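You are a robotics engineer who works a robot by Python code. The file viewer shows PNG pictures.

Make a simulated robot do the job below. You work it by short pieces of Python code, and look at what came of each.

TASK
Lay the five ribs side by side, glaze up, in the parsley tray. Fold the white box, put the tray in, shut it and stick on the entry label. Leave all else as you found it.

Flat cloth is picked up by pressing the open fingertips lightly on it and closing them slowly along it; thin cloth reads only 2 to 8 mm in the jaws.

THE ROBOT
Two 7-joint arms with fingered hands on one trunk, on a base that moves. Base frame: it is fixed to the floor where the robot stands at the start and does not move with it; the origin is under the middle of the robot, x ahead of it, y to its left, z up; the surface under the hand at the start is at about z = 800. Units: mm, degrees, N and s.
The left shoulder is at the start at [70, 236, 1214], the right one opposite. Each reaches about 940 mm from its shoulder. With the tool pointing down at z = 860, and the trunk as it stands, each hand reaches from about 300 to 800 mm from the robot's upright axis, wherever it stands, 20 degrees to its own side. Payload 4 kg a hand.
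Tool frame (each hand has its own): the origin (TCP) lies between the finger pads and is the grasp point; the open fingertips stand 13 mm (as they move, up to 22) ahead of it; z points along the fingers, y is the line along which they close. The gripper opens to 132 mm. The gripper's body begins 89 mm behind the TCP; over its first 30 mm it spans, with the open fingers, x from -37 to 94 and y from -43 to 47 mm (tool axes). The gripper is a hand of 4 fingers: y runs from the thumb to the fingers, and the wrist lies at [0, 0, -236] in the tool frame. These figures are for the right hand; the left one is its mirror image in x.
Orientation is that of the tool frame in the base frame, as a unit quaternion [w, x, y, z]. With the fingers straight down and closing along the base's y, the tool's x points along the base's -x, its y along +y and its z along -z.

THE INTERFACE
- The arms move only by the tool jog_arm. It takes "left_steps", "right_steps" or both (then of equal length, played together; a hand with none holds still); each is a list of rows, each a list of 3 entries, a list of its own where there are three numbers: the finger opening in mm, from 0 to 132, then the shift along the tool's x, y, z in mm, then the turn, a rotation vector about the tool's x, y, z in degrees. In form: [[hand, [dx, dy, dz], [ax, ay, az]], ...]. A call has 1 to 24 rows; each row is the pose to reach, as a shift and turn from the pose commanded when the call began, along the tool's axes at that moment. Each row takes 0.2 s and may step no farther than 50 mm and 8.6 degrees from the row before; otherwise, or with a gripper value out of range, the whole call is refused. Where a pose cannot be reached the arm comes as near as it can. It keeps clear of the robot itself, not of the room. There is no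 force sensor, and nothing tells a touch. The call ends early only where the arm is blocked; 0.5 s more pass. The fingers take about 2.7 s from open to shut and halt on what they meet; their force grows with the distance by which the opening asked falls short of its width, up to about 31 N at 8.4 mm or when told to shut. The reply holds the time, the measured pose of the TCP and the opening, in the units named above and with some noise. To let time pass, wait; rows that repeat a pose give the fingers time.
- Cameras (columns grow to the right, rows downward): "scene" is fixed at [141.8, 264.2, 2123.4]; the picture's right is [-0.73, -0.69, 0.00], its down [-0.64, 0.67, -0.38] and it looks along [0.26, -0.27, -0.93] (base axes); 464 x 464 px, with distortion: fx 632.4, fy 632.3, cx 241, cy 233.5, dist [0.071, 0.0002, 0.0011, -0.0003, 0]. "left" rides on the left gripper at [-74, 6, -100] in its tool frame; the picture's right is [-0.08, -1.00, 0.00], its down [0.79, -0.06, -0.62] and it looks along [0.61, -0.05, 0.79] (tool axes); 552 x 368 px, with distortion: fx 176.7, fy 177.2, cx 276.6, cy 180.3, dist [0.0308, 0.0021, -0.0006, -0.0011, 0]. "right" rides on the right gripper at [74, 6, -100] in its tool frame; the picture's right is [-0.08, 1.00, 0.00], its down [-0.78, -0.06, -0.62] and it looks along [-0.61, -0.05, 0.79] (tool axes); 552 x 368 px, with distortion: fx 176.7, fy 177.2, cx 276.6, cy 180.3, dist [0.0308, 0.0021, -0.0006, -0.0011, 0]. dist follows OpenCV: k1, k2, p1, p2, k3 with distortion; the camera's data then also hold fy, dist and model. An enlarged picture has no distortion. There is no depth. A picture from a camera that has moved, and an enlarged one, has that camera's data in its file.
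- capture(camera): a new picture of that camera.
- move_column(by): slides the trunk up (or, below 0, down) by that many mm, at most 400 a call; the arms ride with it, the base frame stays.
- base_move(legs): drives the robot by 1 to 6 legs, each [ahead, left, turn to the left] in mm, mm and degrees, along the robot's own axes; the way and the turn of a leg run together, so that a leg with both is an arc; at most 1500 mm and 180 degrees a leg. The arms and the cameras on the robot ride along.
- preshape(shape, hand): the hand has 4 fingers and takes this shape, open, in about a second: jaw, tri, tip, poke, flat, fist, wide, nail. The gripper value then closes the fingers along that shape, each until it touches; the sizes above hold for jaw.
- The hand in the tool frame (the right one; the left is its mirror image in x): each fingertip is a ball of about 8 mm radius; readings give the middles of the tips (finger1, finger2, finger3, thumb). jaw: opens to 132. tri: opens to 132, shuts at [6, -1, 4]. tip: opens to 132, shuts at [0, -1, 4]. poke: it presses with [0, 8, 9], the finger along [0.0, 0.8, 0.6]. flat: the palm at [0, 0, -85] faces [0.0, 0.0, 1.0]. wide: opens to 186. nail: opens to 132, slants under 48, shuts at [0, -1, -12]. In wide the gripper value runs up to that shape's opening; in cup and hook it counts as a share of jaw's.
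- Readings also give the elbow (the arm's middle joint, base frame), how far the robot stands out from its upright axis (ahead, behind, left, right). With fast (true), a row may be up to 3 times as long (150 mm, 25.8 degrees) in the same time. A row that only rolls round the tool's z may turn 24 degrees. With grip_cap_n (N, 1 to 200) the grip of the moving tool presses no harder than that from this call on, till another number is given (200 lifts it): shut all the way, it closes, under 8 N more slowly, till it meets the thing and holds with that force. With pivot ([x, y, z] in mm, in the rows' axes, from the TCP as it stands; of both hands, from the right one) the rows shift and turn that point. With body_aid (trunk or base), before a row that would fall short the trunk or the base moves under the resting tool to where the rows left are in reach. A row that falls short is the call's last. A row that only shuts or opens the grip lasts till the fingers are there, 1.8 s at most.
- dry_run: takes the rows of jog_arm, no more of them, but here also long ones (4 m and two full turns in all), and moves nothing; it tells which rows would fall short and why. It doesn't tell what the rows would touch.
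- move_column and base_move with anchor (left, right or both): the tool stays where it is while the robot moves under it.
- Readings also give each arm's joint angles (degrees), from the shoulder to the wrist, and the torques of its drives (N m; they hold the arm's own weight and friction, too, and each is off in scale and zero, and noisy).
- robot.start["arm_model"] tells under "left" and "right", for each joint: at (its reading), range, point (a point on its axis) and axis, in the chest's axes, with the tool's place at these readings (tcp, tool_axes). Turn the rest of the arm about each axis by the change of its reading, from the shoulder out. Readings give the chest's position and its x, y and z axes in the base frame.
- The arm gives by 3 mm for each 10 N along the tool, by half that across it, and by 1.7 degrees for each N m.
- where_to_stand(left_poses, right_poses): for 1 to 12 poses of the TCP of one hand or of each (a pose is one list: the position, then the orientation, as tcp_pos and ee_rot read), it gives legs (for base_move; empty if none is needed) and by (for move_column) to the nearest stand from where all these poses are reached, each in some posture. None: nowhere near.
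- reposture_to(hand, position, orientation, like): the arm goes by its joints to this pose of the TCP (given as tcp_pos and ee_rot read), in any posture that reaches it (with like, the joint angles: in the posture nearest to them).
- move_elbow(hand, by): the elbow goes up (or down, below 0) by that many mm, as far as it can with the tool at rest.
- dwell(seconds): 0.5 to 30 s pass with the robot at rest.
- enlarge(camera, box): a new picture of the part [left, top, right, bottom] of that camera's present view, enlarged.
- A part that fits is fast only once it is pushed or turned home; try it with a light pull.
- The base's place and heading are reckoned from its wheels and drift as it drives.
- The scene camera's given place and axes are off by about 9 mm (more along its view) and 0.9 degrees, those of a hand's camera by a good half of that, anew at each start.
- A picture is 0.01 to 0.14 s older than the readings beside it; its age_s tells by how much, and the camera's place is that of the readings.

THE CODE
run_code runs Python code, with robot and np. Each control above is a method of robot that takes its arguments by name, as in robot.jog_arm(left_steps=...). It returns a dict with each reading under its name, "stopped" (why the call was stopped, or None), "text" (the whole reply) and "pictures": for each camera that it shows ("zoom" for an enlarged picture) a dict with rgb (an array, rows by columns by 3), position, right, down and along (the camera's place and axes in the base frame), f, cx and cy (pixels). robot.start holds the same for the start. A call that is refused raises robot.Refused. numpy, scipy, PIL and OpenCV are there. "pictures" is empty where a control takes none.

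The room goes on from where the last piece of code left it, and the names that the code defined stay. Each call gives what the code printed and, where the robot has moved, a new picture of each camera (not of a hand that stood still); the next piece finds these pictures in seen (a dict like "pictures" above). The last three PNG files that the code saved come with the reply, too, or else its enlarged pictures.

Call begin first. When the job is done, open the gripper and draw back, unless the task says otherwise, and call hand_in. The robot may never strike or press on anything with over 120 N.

Request:
begin()

```text
The code runs in /workdir/runs/start0.
time: 0.0
left_tcp_pos: [703.7, 235.1, 913.1]
left_ee_rot: [-0.002, 0.0, 1.0, 0.0]
left_opening: 132.1
left_shape: jaw
left_fingertips: [[-22.6, 73.5, 5.3], [0.3, 73.3, 4.7], [23.2, 74.8, 5.4], [0.1, -76.9, 3.4]]
left_joint angles: [52.3, 1.3, -4.2, 63.4, 9.4, -115.7, 83.1]
left_joint torques: [22.19, 0.17, 0.62, 8.08, -0.02, 0.12, -0.09]
left_elbow: [363.1, 240.3, 1024.4]
right_tcp_pos: [407.9, -47.7, 1064.7]
right_ee_rot: [-0.001, 0.0, 1.0, -0.001]
right_opening: 132.2
right_shape: jaw
right_fingertips: [[23.3, 74.8, 5.4], [-0.6, 74.1, 5.4], [-22.1, 74.2, 5.1], [0.1, -74.5, 4.2]]
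right_joint angles: [120.8, 21.6, -93.0, 118.0, -83.7, 29.0, 97.3]
right_joint torques: [13.81, 1.04, 8.26, -3.94, -0.05, -0.08, 0.13]
right_elbow: [358.3, -335.7, 1383.2]
trunk travel left (down, up): [-693.0, 247.0]
robot x, y, heading: [0.7, -2.0, -0.2]
stands out: [805.0, 288.0, 319.0, 394.0]
chest position: [5.1, -0.1, 1213.4]
chest axes: [[1.0, 0.0, -0.004], [0.0, 1.0, -0.0002], [0.004, 0.0002, 1.0]]
at 0 s; pictures: scene, right, left
```

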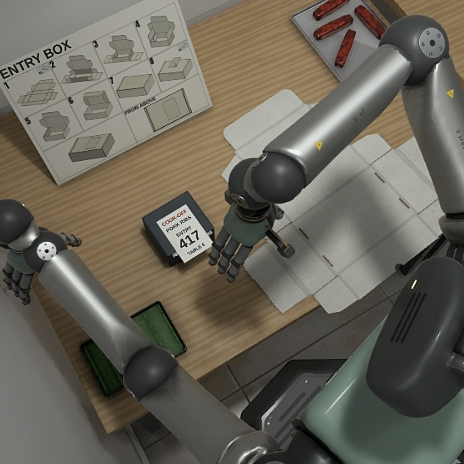

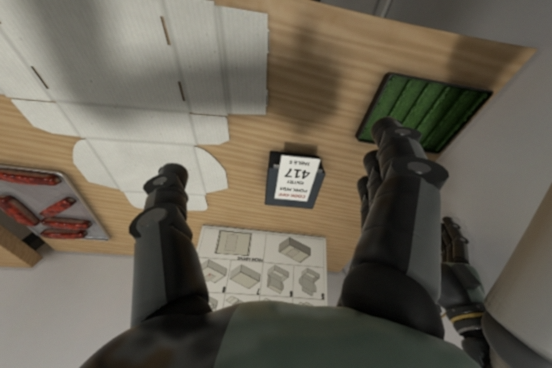

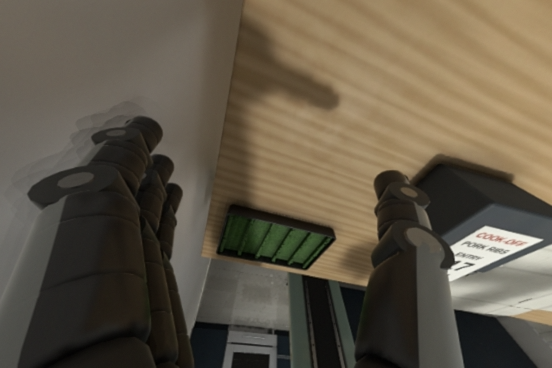

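```python
from PIL import Image
import json
print(robot.start.keys())
print(robot.start['text'] if 'text' in robot.start else '')
print(robot.start['arm_model'])
for k,v in robot.start['pictures'].items():
    print(k,{a:b for a,b in v.items() if a!='rgb'})
r=robot.enlarge(camera='scene',box=[0,0,220,190])
print(r['pictures']['zoom']['rgb'].shape)
r=robot.enlarge(camera='scene',box=[0,40,110,150])
r=robot.enlarge(camera='scene',box=[95,0,205,110])
```

```text
dict_keys(['stopped', 'text', 'time', 'left_tcp_pos', 'left_ee_rot', 'left_opening', 'left_shape', 'left_fingertips', 'left_joint angles', 'left_joint torques', 'left_elbow', 'right_tcp_pos', 'right_ee_rot', 'right_opening', 'right_shape', 'right_fingertips', 'right_joint angles', 'right_joint torques', 'right_elbow', 'trunk travel left (down, up)', 'robot x, y, heading', 'stands out', 'chest position', 'chest axes', 'pictures', 'arm_model'])
time: 0.0
left_tcp_pos: [703.7, 235.1, 913.1]
left_ee_rot: [-0.002, 0.0, 1.0, 0.0]
left_opening: 132.1
left_shape: jaw
left_fingertips: [[-22.6, 73.5, 5.3], [0.3, 73.3, 4.7], [23.2, 74.8, 5.4], [0.1, -76.9, 3.4]]
left_joint angles: [52.3, 1.3, -4.2, 63.4, 9.4, -115.7, 83.1]
left_joint torques: [22.19, 0.17, 0.62, 8.08, -0.02, 0.12, -0.09]
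left_elbow: [363.1, 240.3, 1024.4]
right_tcp_pos: [407.9, -47.7, 1064.7]
right_ee_rot: [-0.001, 0.0, 1.0, -0.001]
right_opening: 132.2
right_shape: jaw
right_fingertips: [[23.3, 74.8, 5.4], [-0.6, 74.1, 5.4], [-22.1, 74.2, 5.1], [0.1, -74.5, 4.2]]
right_joint angles: [120.8, 21.6, -93.0, 118.0, -83.7, 29.0, 97.3]
right_joint torques: [13.81, 1.04, 8.26, -3.94, -0.05, -0.08, 0.13]
right_elbow: [358.3, -335.7, 1383.2]
trunk travel left (down, up): [-693.0, 247.0]
robot x, y, heading: [0.7, -2.0, -0.2]
stands out: [805.0, 288.0, 319.0, 394.0]
chest position: [5.1, -0.1, 1213.4]
chest axes: [[1.0, 0.0, -0.004], [0.0, 1.0, -0.0002], [0.004, 0.0002, 1.0]]
{'left': {'at': [52.27, 1.25, -4.16, 63.44, 9.36, -115.74, 83.12], 'range': [[-66.0, 170.0], [-23.0, 147.0], [-147.0, 147.0], [2.0, 144.0], [-84.0, 84.0], [-115.0, 115.0], [-172.0, 172.0]], 'point': [[65.1, 162.0, 0.6], [65.1, 235.3, 0.6], [147.8, 237.6, -62.8], [359.7, 240.6, -186.0], [625.3, 226.8, -92.4], [695.2, 235.3, -57.8], [695.6, 235.3, -112.8]], 'axis': [[0.0, -1.0, -0.0002], [0.6088, -0.0002, 0.7934], [-0.7932, -0.022, 0.6086], [-0.0269, -0.9971, -0.0711], [-0.4375, -0.0522, 0.8977], [0.1197, -0.9928, 0.0006], [-0.0071, -0.0002, 1.0]], 'slides': [False, False, False, False, False, False, False], 'tcp': [696.9, 235.3, -294.1], 'tool_axes': [[-1.0, 0.0001, -0.0071], [0.0001, 1.0, 0.0002], [0.0071, 0.0002, -1.0]]}, 'right': {'at': [120.81, 21.62, -93.0, 117.99, -83.66, 29.05, 97.28], 'range': [[-66.0, 170.0], [-23.0, 147.0], [-147.0, 147.0], [2.0, 144.0], [-84.0, 84.0], [-115.0, 115.0], [-172.0, 172.0]], 'point': [[65.1, -162.5, 0.5], [65.1, -235.7, 0.5], [148.1, -274.2, 50.4], [352.5, -334.6, 171.5], [359.6, -53.0, 159.8], [397.8, -48.2, 91.5], [398.2, -48.2, 36.5]], 'axis': [[0.0, -1.0, -0.0002], [0.5156, 0.0002, -0.8568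], [0.7965, -0.3686, 0.4793], [-0.4984, 0.0484, 0.8656], [0.864, 0.1102, 0.4913], [-0.1262, 0.992, -0.0005], [0.0066, 0.0003, -1.0]], 'slides': [False, False, False, False, False, False, False], 'tcp': [399.4, -48.1, -144.9], 'tool_axes': [[-1.0, 0.0005, -0.0066], [0.0005, 1.0, 0.0003], [0.0066, 0.0003, -1.0]]}}
scene {'position': array([ 141.8,  264.2, 2123.4]), 'right': array([-0.7273, -0.6863,  0.    ]), 'down': array([-0.6362,  0.6742, -0.375 ]), 'along': array([ 0.2574, -0.2727, -0.927 ]), 'f': 632.4, 'cx': 241.0, 'cy': 233.5, 'fy': 632.3, 'dist': array([ 0.071 ,  0.0002,  0.0011, -0.0003,  0.    ]), 'model': 'radial', 'age_s': 0.026}
right {'position': array([ 335.1,  -42.2, 1165.8]), 'right': array([ 7.890e-02,  9.969e-01, -5.000e-04]), 'down': array([ 0.7862, -0.0619,  0.6148]), 'along': array([ 0.6128, -0.0489, -0.7887]), 'f': 176.7, 'cx': 276.6, 'cy': 180.3, 'fy': 177.2, 'dist': array([ 0.0308,  0.0021, -0.0006, -0.0011,  0.    ]), 'model': 'radial', 'age_s': 0.035}
left {'position': array([ 776.2,  240.9, 1015.2]), 'right': array([ 0.0775, -0.997 ,  0.0011]), 'down': array([-0.7838, -0.0603,  0.6181]), 'along': array([-0.6161, -0.0487, -0.7861]), 'f': 176.7, 'cx': 276.6, 'cy': 180.3, 'fy': 177.2, 'dist': array([ 0.0308,  0.0021, -0.0006, -0.0011,  0.    ]), 'model': 'radial', 'age_s': 0.029}
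(464, 464, 3)
at 0 s; pictures: 002_zoom.png, 003_zoom.png, 004_zoom.png
```

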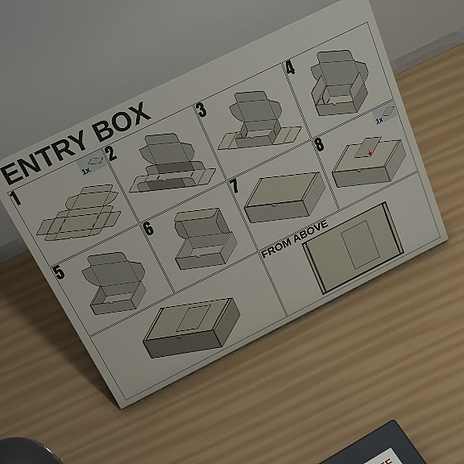

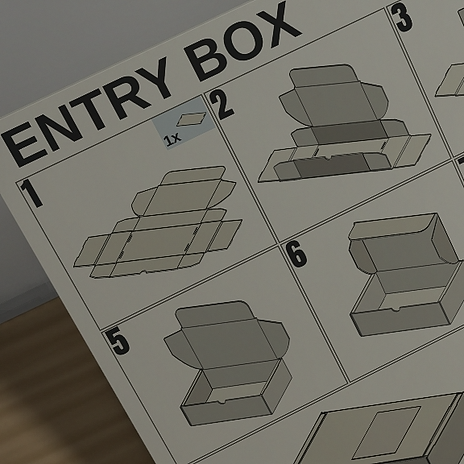

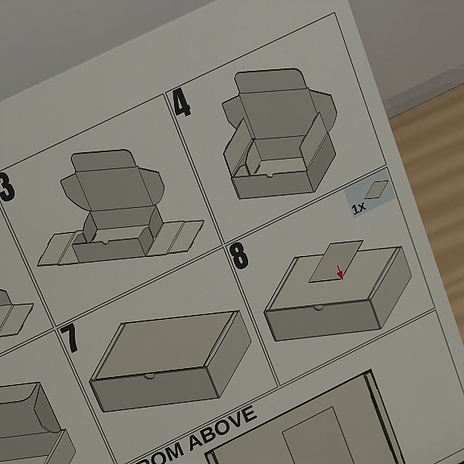

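```python
import cv2
def zoom(cam,box,name=None,scale=1):
    r=robot.enlarge(camera=cam,box=list(box))
    z=r['pictures']['zoom']
    if name: 
        im=Image.fromarray(z['rgb'].astype(np.uint8))
        if scale!=1: im=im.resize((int(im.width*scale),int(im.height*scale)),Image.BICUBIC)
        im.save(name)
    return z
def rot_img(z,ang):
    return Image.fromarray(z['rgb'].astype(np.uint8)).rotate(ang,Image.BICUBIC)
ims=[]
for box in [[10,55,87,132],[55,35,132,112],[95,15,172,92],[120,0,197,77]]:
    z=zoom('scene',box); ims.append(z['rgb'])
Image.fromarray(np.vstack([np.hstack(ims[:2]),np.hstack(ims[2:])]).astype(np.uint8)).save('a.png')
ims=[]
for box in [[25,95,102,172],[65,70,142,147],[115,45,192,122],[135,70,212,147]]:
    z=zoom('scene',box); ims.append(z['rgb'])
Image.fromarray(np.vstack([np.hstack(ims[:2]),np.hstack(ims[2:])]).astype(np.uint8)).save('b.png')
ims=[]
for box in [[130,180,230,280],[70,285,200,415],[280,0,400,120],[220,80,464,324]]:
    z=zoom('scene',box); ims.append(z['rgb'])
Image.fromarray(np.vstack([np.hstack(ims[:2]),np.hstack(ims[2:])]).astype(np.uint8)).save('c.png')
```

```text
at 0 s; pictures: a.png, b.png, c.png
```

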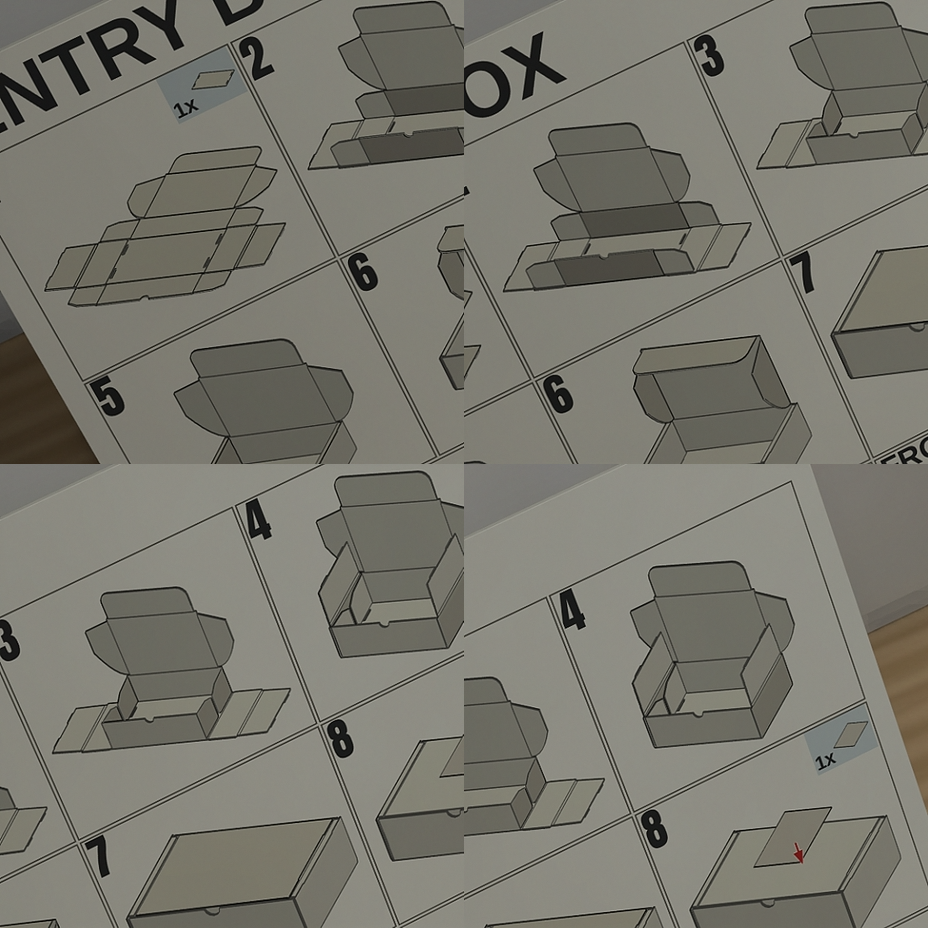

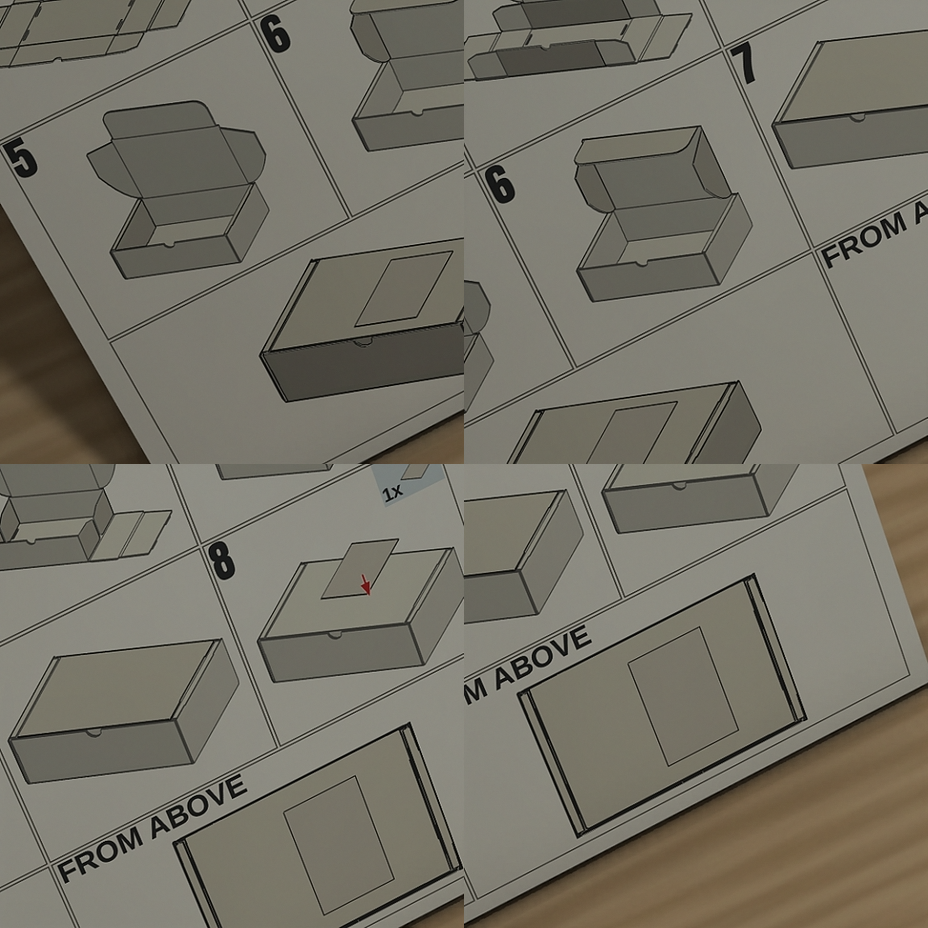

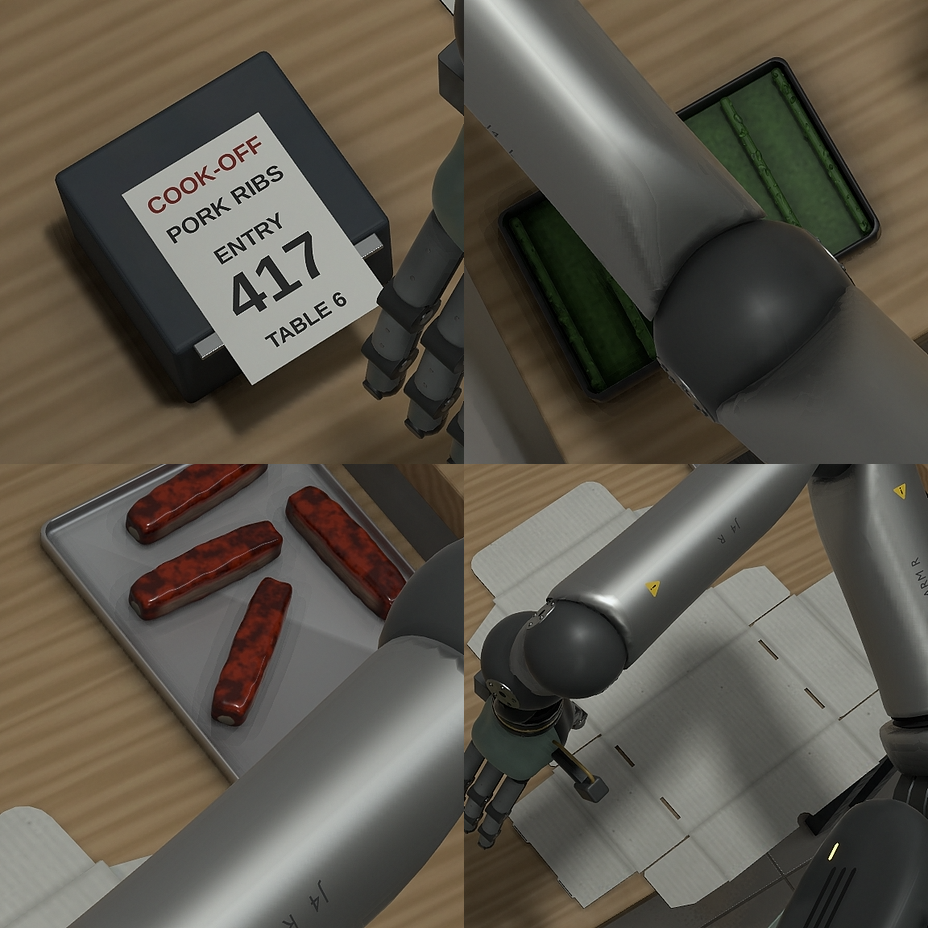

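```python
import time
from scipy.spatial.transform import Rotation as Rot, Slerp
from PIL import ImageDraw
np.set_printoptions(precision=2,suppress=True,linewidth=160)
A=lambda *a: np.array(a[0] if len(a)==1 else a,dtype=float)
def q2R(q): return Rot.from_quat([q[1],q[2],q[3],q[0]]).as_matrix()
def R2q(R):
    q=Rot.from_matrix(R).as_quat(); return [q[3],q[0],q[1],q[2]]
def camR(c):
    M=np.array([c['right'],c['down'],c['along']],float)
    u,s,vt=np.linalg.svd(M); return u@vt
def camK(c): return np.array([[c['f'],0,c['cx']],[0,c.get('fy',c['f']),c['cy']],[0,0,1]],float)
def camD(c):
    d=c.get('dist',None)
    return np.zeros(5) if d is None else np.array(d,float)
def proj(c,P):
    P=np.atleast_2d(np.array(P,float)); X=(P-c['position'])@camR(c).T
    z=np.where(X[:,2]>1,X[:,2],np.nan)
    x=X[:,0]/z;y=X[:,1]/z;d=camD(c);r2=x*x+y*y
    k=1+d[0]*r2+d[1]*r2*r2+d[4]*r2**3
    xd=x*k+2*d[2]*x*y+d[3]*(r2+2*x*x); yd=y*k+d[2]*(r2+2*y*y)+2*d[3]*x*y
    K=camK(c)
    return np.stack([K[0,0]*xd+K[0,2],K[1,1]*yd+K[1,2]],1)
def ray(c,uv):
    uv=np.atleast_2d(np.array(uv,float))
    n=cv2.undistortPointsIter(uv.reshape(-1,1,2),camK(c),camD(c),None,None,(cv2.TERM_CRITERIA_COUNT,50,0)).reshape(-1,2)
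    d=np.c_[n,np.ones(len(n))]@camR(c); return d/np.linalg.norm(d,axis=1)[:,None]
def onz(c,uv,z):
    d=ray(c,uv); t=(z-c['position'][2])/d[:,2]; return (c['position']+d*t[:,None]).squeeze()
def tri(obs):
    M=np.zeros((3,3));b=np.zeros(3)
    for c,uv in obs:
        d=ray(c,uv)[0];Pm=np.eye(3)-np.outer(d,d);M+=Pm;b+=Pm@c['position']
    X=np.linalg.solve(M,b)
    return X,[float(np.linalg.norm(np.cross(X-c['position'],ray(c,uv)[0]))) for c,uv in obs]
def ortho(c,z,xr,yr,s=1.0,grid=50,name=None,gain=1.0):
    # picture: up = +x, left = +y
    H=int((xr[1]-xr[0])*s);W=int((yr[1]-yr[0])*s)
    xs=xr[1]-(np.arange(H))/s; ys=yr[1]-(np.arange(W))/s
    X,Y=np.meshgrid(xs,ys,indexing='ij')
    uv=proj(c,np.stack([X.ravel(),Y.ravel(),np.full(X.size,z)],1)); uv=np.nan_to_num(uv,nan=-10).astype(np.float32)
    im=cv2.remap(np.asarray(c['rgb']).astype(np.uint8),uv[:,0].reshape(H,W),uv[:,1].reshape(H,W),cv2.INTER_CUBIC)
    im=np.clip(im*gain,0,255).astype(np.uint8)
    I=Image.fromarray(im);D=ImageDraw.Draw(I,'RGBA')
    if grid:
        for x in np.arange(np.ceil(xr[0]/grid)*grid,xr[1],grid):
            v=(xr[1]-x)*s;D.line([(0,v),(W,v)],fill=(0,255,255,60));D.text((2,v),str(int(x)),fill=(255,255,0,255))
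        for y in np.arange(np.ceil(yr[0]/grid)*grid,yr[1],grid):
            u=(yr[1]-y)*s;D.line([(u,0),(u,H)],fill=(0,255,255,60));D.text((u+2,2),str(int(y)),fill=(255,255,0,255))
    if name:I.save(name)
    return I
P0=robot.start['pictures']
ortho(P0['scene'],800,(100,1000),(-800,500),0.9,name='a.png')
ortho(P0['right'],800,(100,1000),(-800,500),0.9,name='b.png')
ortho(P0['left'],800,(100,1000),(-800,500),0.9,name='c.png')
```

```text
at 0 s; pictures: a.png, b.png, c.png
```

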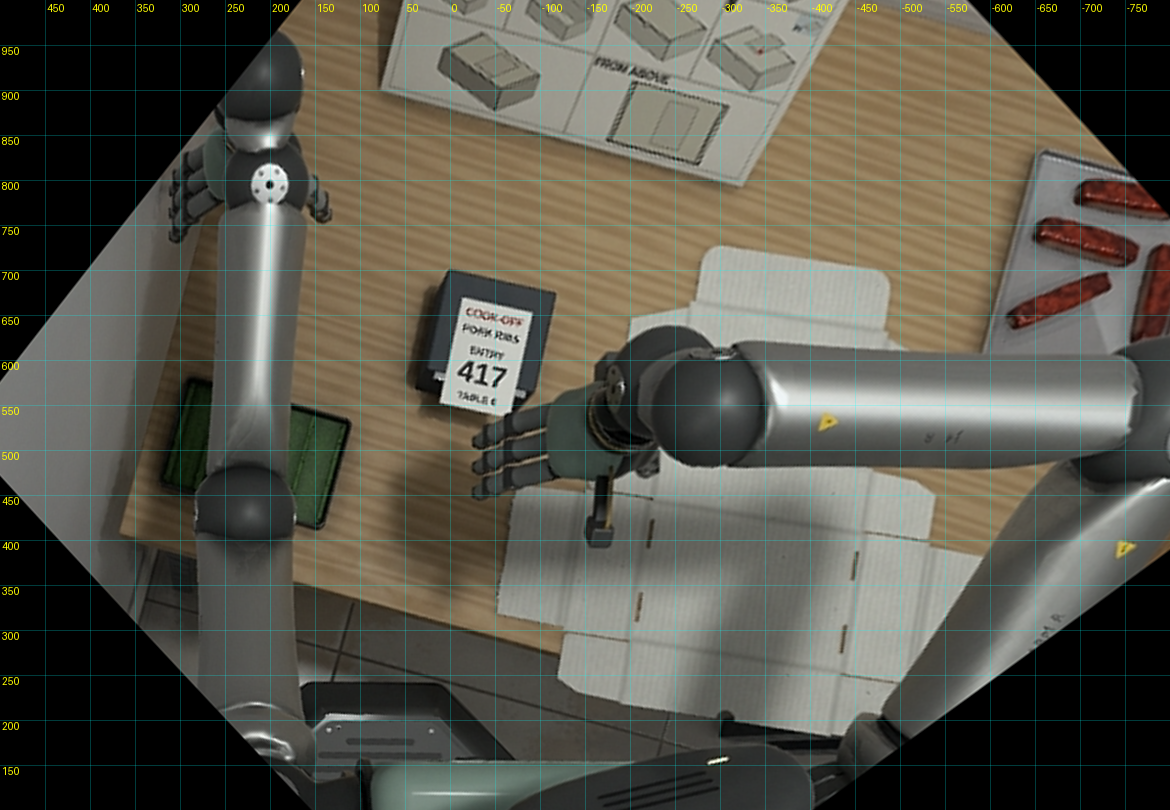

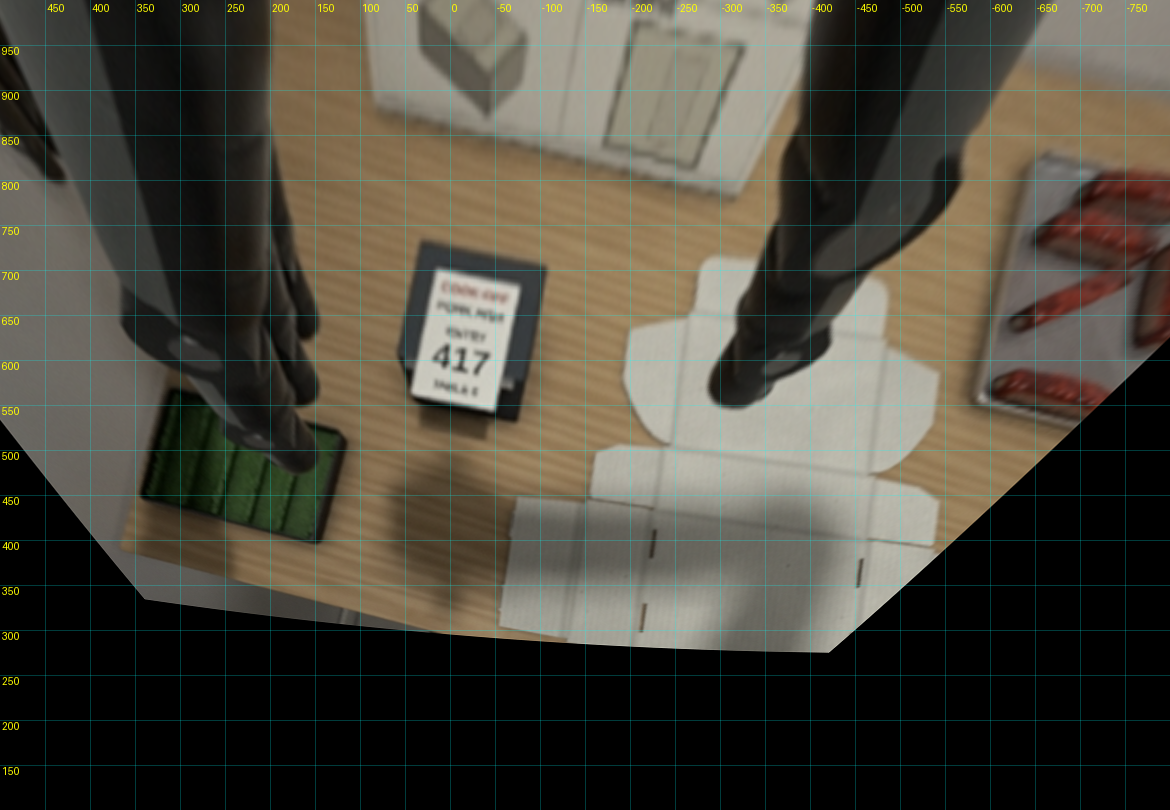

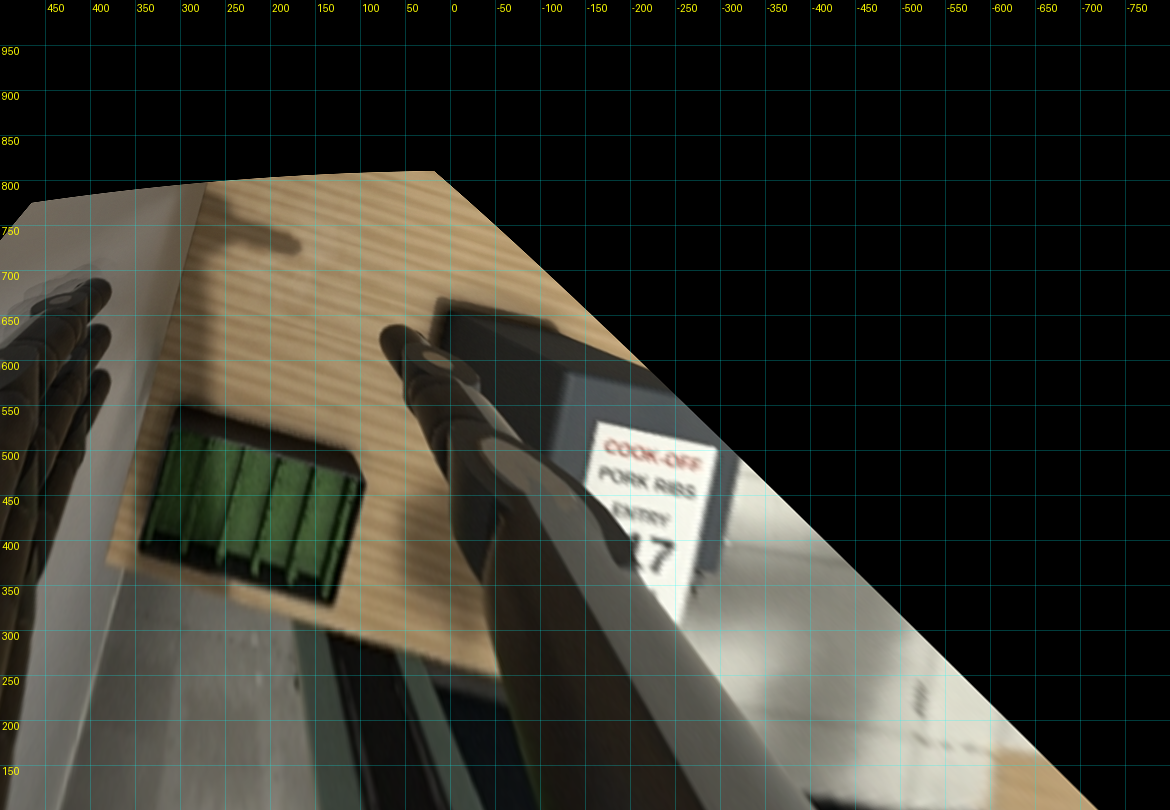

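```python
S={'last':robot.start}
CMD={}
GR={'left':132.,'right':132.}
def meas(h,r=None):
    r=r or S['last']; return A(r[h+'_tcp_pos']),q2R(r[h+'_ee_rot'])
def sync(h=None):
    for k in ([h] if h else ['left','right']): CMD[k]=meas(k)
sync()
def upd(r):
    if 'left_tcp_pos' in r: S['last']=r
    return r
def Rz(a): return Rot.from_euler('z',a,degrees=True).as_matrix()
def Ry(a): return Rot.from_euler('y',a,degrees=True).as_matrix()
def Rx(a): return Rot.from_euler('x',a,degrees=True).as_matrix()
def Rax(ax,a): ax=A(ax); return Rot.from_rotvec(ax/np.linalg.norm(ax)*np.radians(a)).as_matrix()
RD=np.diag([-1.,1,-1])
def unit(v): v=A(v); return v/np.linalg.norm(v)
def Rzy(z,y):
    z=unit(z);y=A(y);y=unit(y-z*(y@z));return np.stack([np.cross(y,z),y,z],1)
def angd(R1,R2): return np.degrees(Rot.from_matrix(R1.T@R2).magnitude())
def interp(p0,R0,p1,R1,n):
    rv=Rot.from_matrix(R0.T@R1).as_rotvec()
    return [(p0+(p1-p0)*t,R0@Rot.from_rotvec(rv*t).as_matrix()) for t in np.arange(1,n+1)/n]
def rows_of(h,poses,base=None):
    p0,R0=base or CMD[h]
    return [[float(g),[float(v) for v in R0.T@(p-p0)],[float(v) for v in np.degrees(Rot.from_matrix(R0.T@R).as_rotvec())]] for p,R,g in poses]
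def st(r=None,hs=('left','right')):
    r=r or S['last']
    for h in hs:
        p,R=meas(h,r)
        print(f"{h[0]}: p={p} err={p-CMD[h][0]} aerr={angd(R,CMD[h][1]):.1f} z={R[:,2]} y={R[:,1]} open={r[h+'_opening']} q={A(r[h+'_joint angles']).round(0)} elb={A(r[h+'_elbow']).round(0)}")
    print('t',r['time'],'base',r['robot x, y, heading'],'chest z',r['chest position'][2],'stopped',r['stopped'])
class Stop(Exception): pass
def play(L=None,Rr=None,**kw):
    # L, Rr: lists of (p,R,g), equal length if both
    n=len(L or Rr)
    for i in range(0,n,24):
        args=dict(kw)
        if L: args['left_steps']=rows_of('left',L[i:i+24])
        if Rr: args['right_steps']=rows_of('right',Rr[i:i+24])
        r=upd(robot.jog_arm(**args))
        for h,T in (('left',L),('right',Rr)):
            if T:
                p,R,g=T[i:i+24][-1]; CMD[h]=(A(p),R); GR[h]=g
        if r['stopped']:
            print('STOPPED',r['stopped']); st()
            if L: sync('left')
            if Rr: sync('right')
            raise Stop(r['stopped'])
    return r
def seg(h,wps,v=30,w=7,start=None):
    p0,R0=start or CMD[h]; g0=GR[h]; out=[]
    for wp in wps:
        p,R,g=(list(wp)+[None,None])[:3]
        p=p0 if p is None else A(p); R=R0 if R is None else R; g=g0 if g is None else g
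        n=int(max(1,np.ceil(np.linalg.norm(p-p0)/v),np.ceil(angd(R0,R)/w)))
        out+=[(a,b,g) for a,b in interp(p0,R0,p,R,n)]
        p0,R0,g0=p,R,g
    return out
def go(h,p=None,R=None,g=None,v=30,w=7,hold=0,**kw):
    T=seg(h,[(p,R,g)],v,w); T+= [T[-1]]*hold
    return play(T,None,**kw) if h=='left' else play(None,T,**kw)
def path(h,wps,v=30,w=7,hold=0,**kw):
    T=seg(h,wps,v,w); T+= [T[-1]]*hold
    return play(T,None,**kw) if h=='left' else play(None,T,**kw)
def go2(l,r,v=30,w=7,**kw):
    tl=(list(l)+[None,None])[:3]; tr=(list(r)+[None,None])[:3]
    n=max(len(seg('left',[tl],v,w)),len(seg('right',[tr],v,w)))
    T=[]
    for h,t in (('left',tl),('right',tr)):
        p0,R0=CMD[h];p=p0 if t[0] is None else A(t[0]);R=R0 if t[1] is None else t[1];g=GR[h] if t[2] is None else t[2]
        T.append([(a,b,g) for a,b in interp(p0,R0,p,R,n)])
    return play(T[0],T[1],**kw)
def dry(h,wps):
    p0,R0=CMD[h];T=[]
    for wp in wps:
        p,R=(list(wp)+[None])[:2]; p=p0 if p is None else A(p);R=R0 if R is None else R
        T.append((p,R,GR[h]));p0,R0=p,R
    r=robot.dry_run(**{h+'_steps':rows_of(h,T)}); return r['text']
AM=robot.start['arm_model']
def chest(r=None):
    r=r or S['last']; C=A(r['chest axes']).T; u,s,vt=np.linalg.svd(C); return A(r['chest position']),u@vt
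def fk(h,q,ch=None):
    m=AM[h];Rt=np.eye(3);t=np.zeros(3);pts=[];axs=[]
    for i in range(7):
        p=A(m['point'][i]);a=unit(m['axis'][i])
        pts.append(Rt@p+t);axs.append(Rt@a)
        Ri=Rot.from_rotvec(a*np.radians(q[i]-m['at'][i])).as_matrix()
        t=t+Rt@(p-Ri@p);Rt=Rt@Ri
    c,C=ch or chest()
    return C@(Rt@A(m['tcp'])+t)+c, C@Rt@A(m['tool_axes']).T, np.array(pts)@C.T+c, np.array(axs)@C.T
for h in ('left','right'):
    p,R,pts,ax=fk(h,S['last'][h+'_joint angles']);print(p,meas(h)[0]);print(pts)
print(dry('left',[((600,180,1000),RD),((480,200,1100),RD)]))
print(dry('right',[((350,-330,1100),RD)]))
```

```text
[701.06 235.65 916.55] [703.7 235.1 913.1]
[[  70.2   161.9  1213.71]
 [  70.2   235.2  1213.69]
 [ 152.68  237.58 1150.01]
 [ 364.15  240.74 1026.07]
 [ 630.14  226.94 1118.54]
 [ 700.18  235.49 1152.86]
 [ 700.39  235.53 1097.86]]
[ 404.02  -48.35 1066.8 ] [ 407.9  -47.7 1064.7]
[[  70.2  -162.6  1213.67]
 [  70.2  -235.8  1213.69]
 [ 153.42 -274.26 1263.25]
 [ 358.34 -334.55 1383.52]
 [ 365.27  -52.95 1371.66]
 [ 403.19  -48.22 1303.2 ]
 [ 403.41  -48.27 1248.2 ]]
left hand would fall short: row 1, 2 (row 1: joint 6 at its end (1 is at the shoulder); short by 145.0 mm and 0.0 degrees; another posture of the arm reaches the last pose; with body_aid the robot looks for a place from which the rows are in reach)
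left fingertips at the last pose, as now bent (base frame): [[502.0, 274.0, 1095.0], [479.0, 274.0, 1095.0], [456.0, 274.0, 1095.0], [479.0, 124.0, 1096.0]]
every row is in reach
right fingertips at the last pose, as now bent (base frame): [[326.0, -256.0, 1095.0], [349.0, -256.0, 1095.0], [372.0, -256.0, 1095.0], [349.0, -405.0, 1096.0]]
at 0 s; pictures: scene
```

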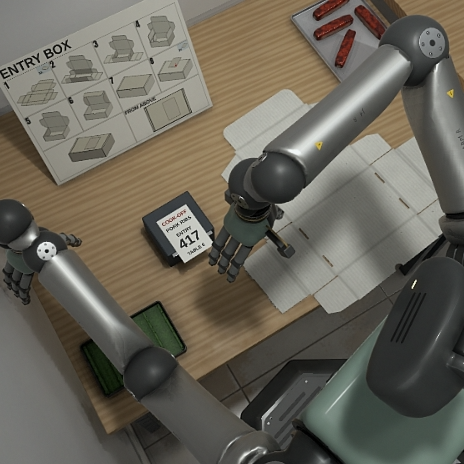

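```python
r=upd(robot.move_column(by=200)); sync(); st()
ims=[]
for box in [[200,250,414,464],[360,200,464,304]]:
    z=zoom('scene',box); ims.append(np.clip(z['rgb']*1.6,0,255))
Image.fromarray(np.hstack(ims).astype(np.uint8)).save('a.png')
```

```text
l: p=[ 704.9  236.6 1112.5] err=[0. 0. 0.] aerr=0.0 z=[-0.01  0.   -1.  ] y=[0. 1. 0.] open=132.1 q=[  52.    1.   -4.   64.    9. -116.   84.] elb=[ 364.  238. 1222.]
r: p=[ 408.3  -48.3 1264.4] err=[0. 0. 0.] aerr=0.0 z=[-0. -0. -1.] y=[-0.  1. -0.] open=132.2 q=[121.  22. -93. 118. -84.  29.  97.] elb=[ 359. -336. 1583.]
t 3.1 base [0.7, -2.0, -0.2] chest z 1414.2 stopped None
at 3 s; pictures: scene, right, left, a.png
```

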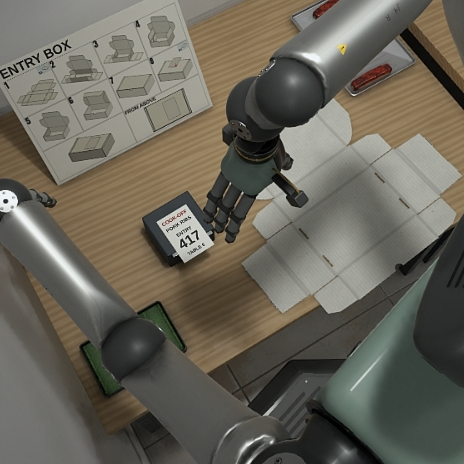

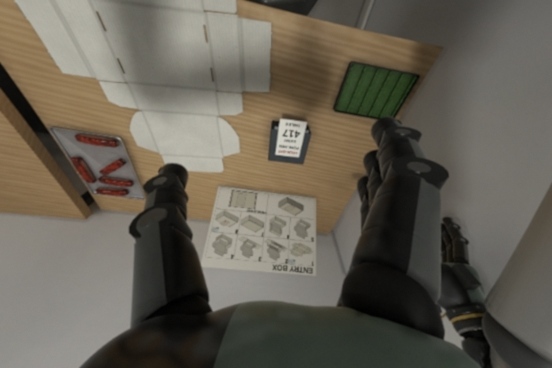

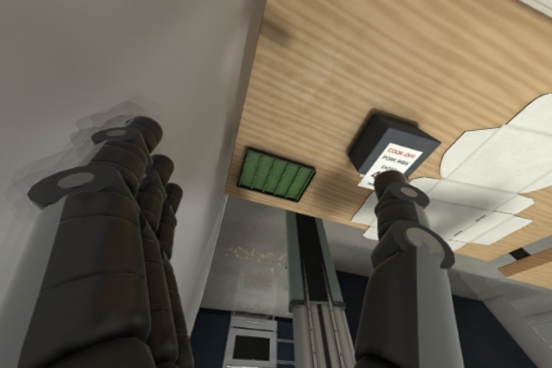

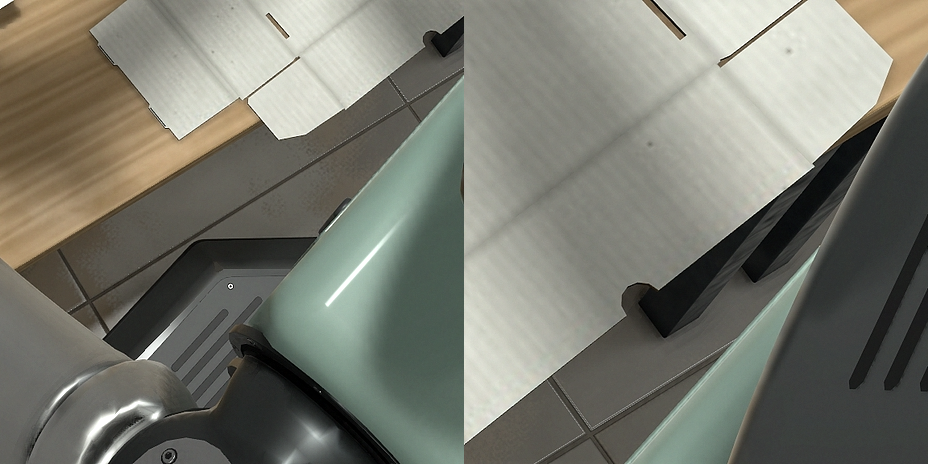

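```python
c=seen['left']
print(onz(c,[(200,308),(250,311),(337,272),(400,280),(490,298),(228,196),(215,250)],0))
print(onz(c,[(490,298),(530,320),(500,285),(545,290)],0))
c=seen['scene']
print('legs',onz(c,[(405,275),(423,262)],0))
ortho(seen['scene'],800,(100,1100),(-1000,500),0.8,name='a.png')
ortho(seen['right'],800,(100,1100),(-1000,500),0.8,name='b.png')
z=zoom('left',[180,120,552,368],'c.png',2)
```

```text
[[-3381.05  1387.92     0.  ]
 [-3515.74   438.68     0.  ]
 [-1785.09  -835.77     0.  ]
 [-1931.79 -1836.14     0.  ]
 [-2353.61 -3523.5      0.  ]
 [ -393.81   605.05     0.  ]
 [-1331.83   846.87     0.  ]]
[[-2353.61 -3523.5      0.  ]
 [-3187.45 -4937.17     0.  ]
 [-1881.4  -3283.4      0.  ]
 [-1927.24 -3960.95     0.  ]]
legs [[ 204.75 -641.54    0.  ]
 [ 188.67 -723.39    0.  ]]
at 3 s; pictures: a.png, b.png, c.png
```

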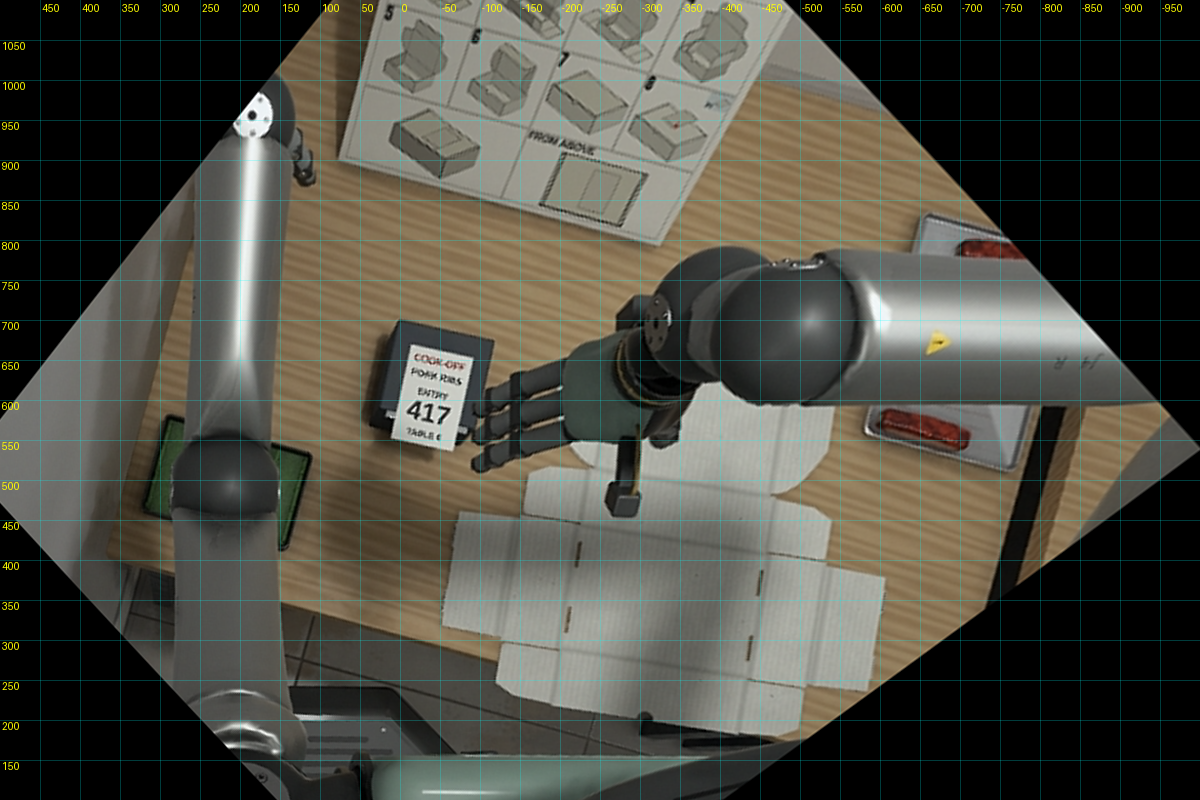

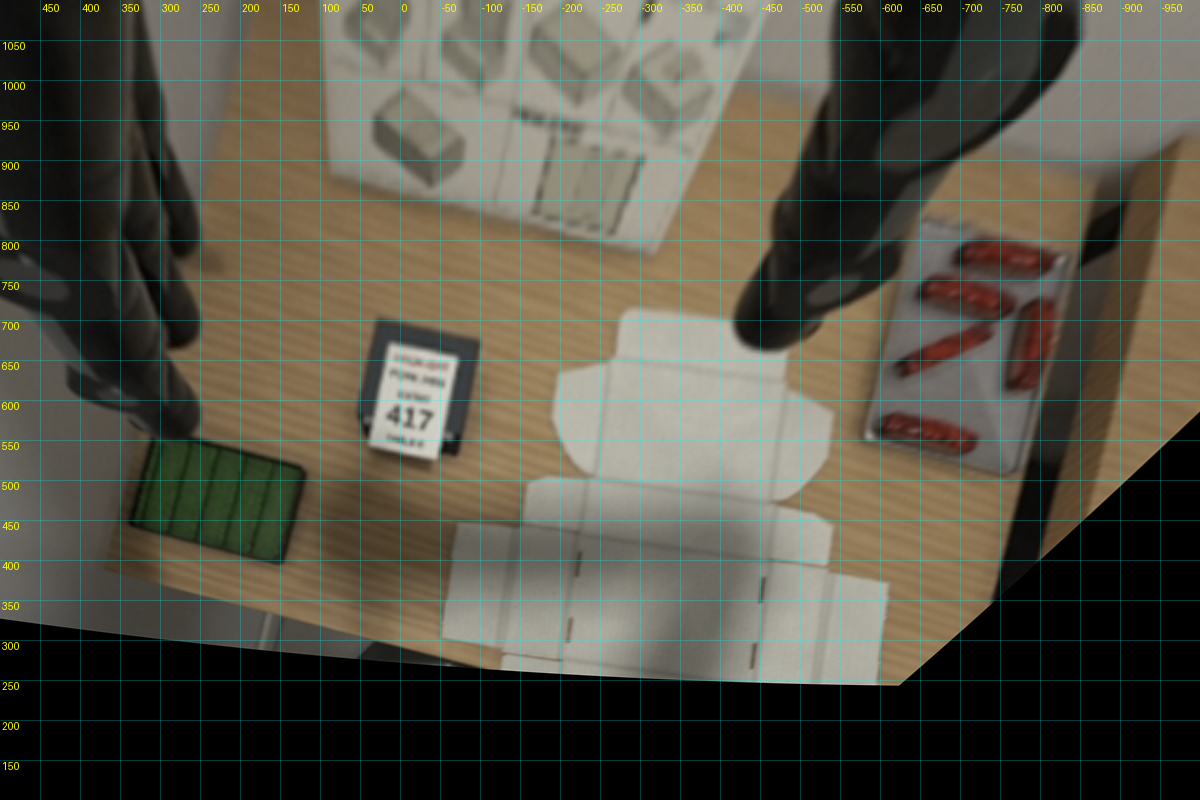

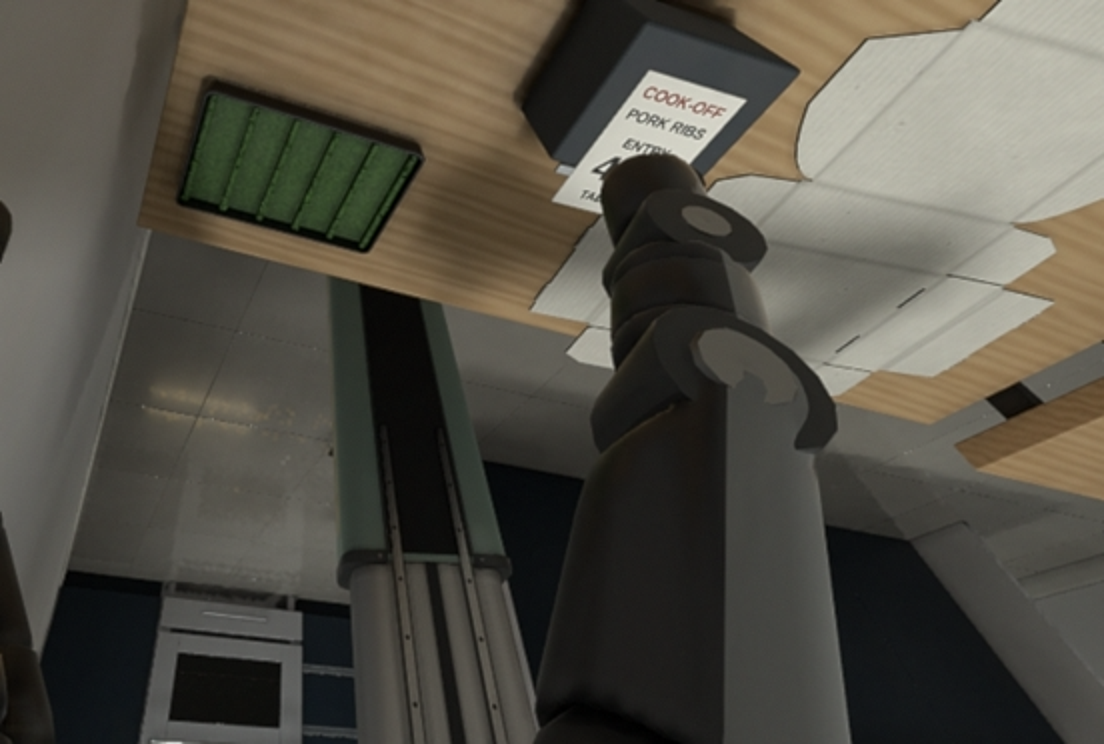

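```python
r=upd(robot.base_move(legs=[[-120,-60,0],[0,-200,0],[0,0,-8]])); sync(); st(); print(r['stands out'])
```

```text
l: p=[ 609.5 -133.5 1114.2] err=[0. 0. 0.] aerr=0.0 z=[-0.  0. -1.] y=[ 0.14  0.99 -0.  ] open=132.1 q=[  52.    1.   -4.   64.    9. -116.   84.] elb=[ 271.  -77. 1224.]
r: p=[ 275.4 -369.5 1264.5] err=[0. 0. 0.] aerr=0.0 z=[-0.01  0.   -1.  ] y=[ 0.14  0.99 -0.  ] open=132.2 q=[121.  22. -93. 118. -84.  29.  97.] elb=[ 187. -648. 1583.]
t 6.8 base [-124.8, -263.6, -8.1] chest z 1413.3 stopped None
[805.0, 288.0, 318.0, 395.0]
at 7 s; pictures: scene, right, left
```

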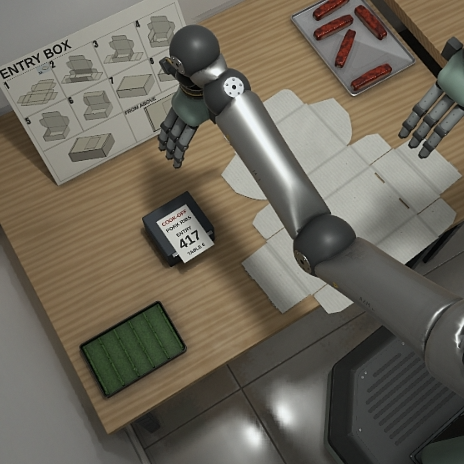

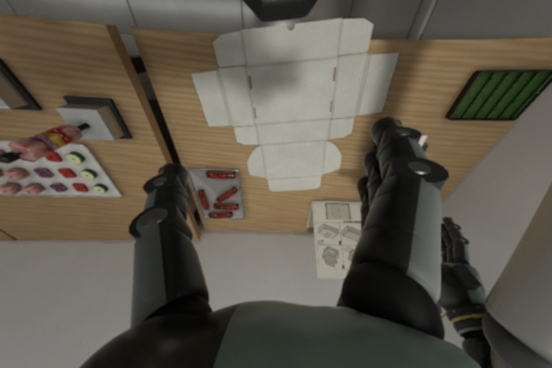

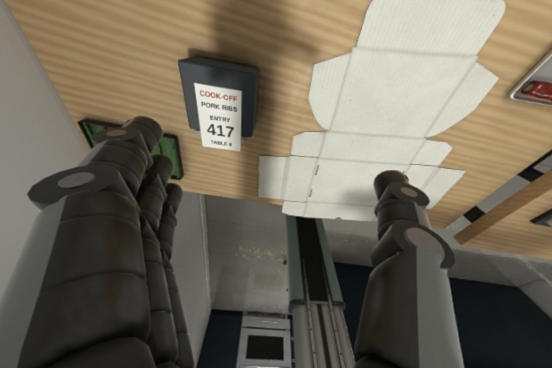

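```python
from scipy.optimize import least_squares
LIM=A(AM['left']['range'])
def ik(h,p,R,q0,ch=None,wreg=0.02,qref=None):
    ch=ch or chest()
    mid=LIM.mean(1);half=(LIM[:,1]-LIM[:,0])/2
    def f(q):
        pp,RR,_,_=fk(h,q,ch)
        u=(q-mid)/half
        reg=8*u**3 if qref is None else (q-qref)*0.05
        return np.r_[pp-p,3*np.degrees(Rot.from_matrix(R.T@RR).as_rotvec()),wreg*10*reg]
    s=least_squares(f,np.clip(q0,LIM[:,0]+1,LIM[:,1]-1),bounds=(LIM[:,0],LIM[:,1]),max_nfev=60)
    e=np.linalg.norm(s.fun[:6]); q=s.x
    return q,e,float(np.min(np.minimum(q-LIM[:,0],LIM[:,1]-q)))
rng=np.random.default_rng(0)
def ikall(h,p,R,n=10,ch=None,show=True):
    out=[]
    for i in range(n):
        q0=LIM[:,0]+(LIM[:,1]-LIM[:,0])*(0.15+0.7*rng.random(7))
        q,e,m=ik(h,A(p),R,q0,ch)
        if e<3 and not any(np.abs(q-o[0]).max()<12 for o in out): out.append((q,e,m))
    out.sort(key=lambda o:-o[2])
    if show:
        for q,e,m in out: print(h,q.round(0),'margin',round(m),'elbow',fk(h,q,ch)[2][3].round(0))
        if not out: print(h,'none')
    return out
t0=time.time()
for yaw in (0,90,180,-90):
    print(yaw);ikall('left',(380,-120,900),Rz(yaw-8)@RD,8);ikall('right',(330,-520,900),Rz(yaw-8)@RD,8)
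print(time.time()-t0)
```

```text
0
left [  80.   39. -113.   97.  -62.  -12. -122.] margin 22 elbow [ 290.  110. 1350.]
left [   5.    6.  -13.  102.   26. -107.   78.] margin 8 elbow [  47.  -20. 1072.]
right [  79.   35. -112.   95.  -63.  -11.   59.] margin 21 elbow [ 181. -721. 1344.]
right [   6.    4.  -13.  100.   17. -106.  -94.] margin 9 elbow [ -21. -530. 1071.]
90
left [  78.   39. -111.   97.  -63.  -13.  -33.] margin 21 elbow [ 288.  113. 1344.]
left [   9.   12.  -24.   99.   51. -109.  154.] margin 6 elbow [  73.    8. 1081.]
right [  79.   35. -112.   95.  -63.  -11.  -31.] margin 21 elbow [ 182. -721. 1344.]
right [   6.   -9.    7.   99.  -35. -107. -153.] margin 8 elbow [  -9. -467. 1075.]
right [  12.   11.  -28.   97.   52. -109.  155.] margin 6 elbow [   3. -573. 1082.]
180
left [  78.   39. -111.   97.  -63.  -13.   57.] margin 21 elbow [ 288.  113. 1344.]
left [   4.    4.  -10.  102.   17. -106.  -97.] margin 9 elbow [  41.  -30. 1070.]
right [  81.   34. -114.   95.  -62.  -10. -120.] margin 22 elbow [ 185. -719. 1350.]
right [   7.    5.  -17.  100.   26. -106.   81.] margin 9 elbow [ -17. -541. 1073.]
-90
left [  75.   40. -105.   97.  -66.  -15.  146.] margin 18 elbow [ 282.  117. 1330.]
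left [   5.    6.  -12.  102.   24. -107.  -11.] margin 8 elbow [  45.  -22. 1071.]
right [  75.   36. -106.   94.  -66.  -14.  147.] margin 18 elbow [ 174. -725. 1329.]
right [   7.    5.  -16.  100.   24. -106.   -8.] margin 9 elbow [ -18. -538. 1072.]
5.645583868026733
at 7 s; pictures: none, as the robot has not moved
```

```python
def rep(h,p,R,like=None):
    kw=dict(hand=h,position=[float(v) for v in p],orientation=[float(v) for v in R2q(R)])
    if like is not None: kw['like']=[float(v) for v in like]
    r=upd(robot.reposture_to(**kw)); CMD[h]=(A(p),R)
    if r['stopped']: print('STOPPED',r['stopped']); sync(h)
    return r
go('right',(300,-520,1150),Rz(-8)@RD); st()
o=ikall('left',(430,-60,1130),Rz(172)@RD,8)
rep('left',(430,-60,1130),Rz(172)@RD,o[0][0]); st()
```

```text
l: p=[ 609.4 -131.6 1112.8] err=[-0.1  1.9 -1.4] aerr=0.0 z=[-0.  0. -1.] y=[ 0.14  0.99 -0.  ] open=132.1 q=[  52.    1.   -4.   64.    9. -116.   84.] elb=[ 271.  -77. 1224.]
r: p=[ 299.7 -518.5 1151.5] err=[-0.3  1.5  1.5] aerr=0.4 z=[ 0. -0. -1.] y=[0.15 0.99 0.  ] open=132.2 q=[ 123.   39. -122.  122.  -68.   16.   79.] elb=[ 132. -738. 1558.]
t 9.4 base [-124.8, -263.5, -8.1] chest z 1412.6 stopped None
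left [ 119.   45. -126.  106.  -70.   15.   58.] margin 14 elbow [ 252.  148. 1525.]
left [-52. 141.  39. 108. -58.  20.  62.] margin 6 elbow [ 246.  124. 1569.]
left [132. -21. 147. 109.  42.  25. 101.] margin 0 elbow [ 227. -188. 1613.]
l: p=[ 429.9  -60.2 1131. ] err=[-0.1 -0.2  1. ] aerr=0.4 z=[ 0.  0. -1.] y=[-0.14 -0.99 -0.  ] open=132.2 q=[ 117.   46. -122.  107.  -73.   14.   58.] elb=[ 251.  158. 1517.]
r: p=[ 298.5 -517.8 1151.9] err=[-1.5  2.2  1.9] aerr=0.4 z=[ 0. -0. -1.] y=[ 0.15  0.99 -0.  ] open=132.2 q=[ 122.   39. -121.  122.  -69.   16.   79.] elb=[ 134. -737. 1555.]
t 15.5 base [-124.8, -263.5, -8.1] chest z 1413.4 stopped None
at 15 s; pictures: scene, right, left
```

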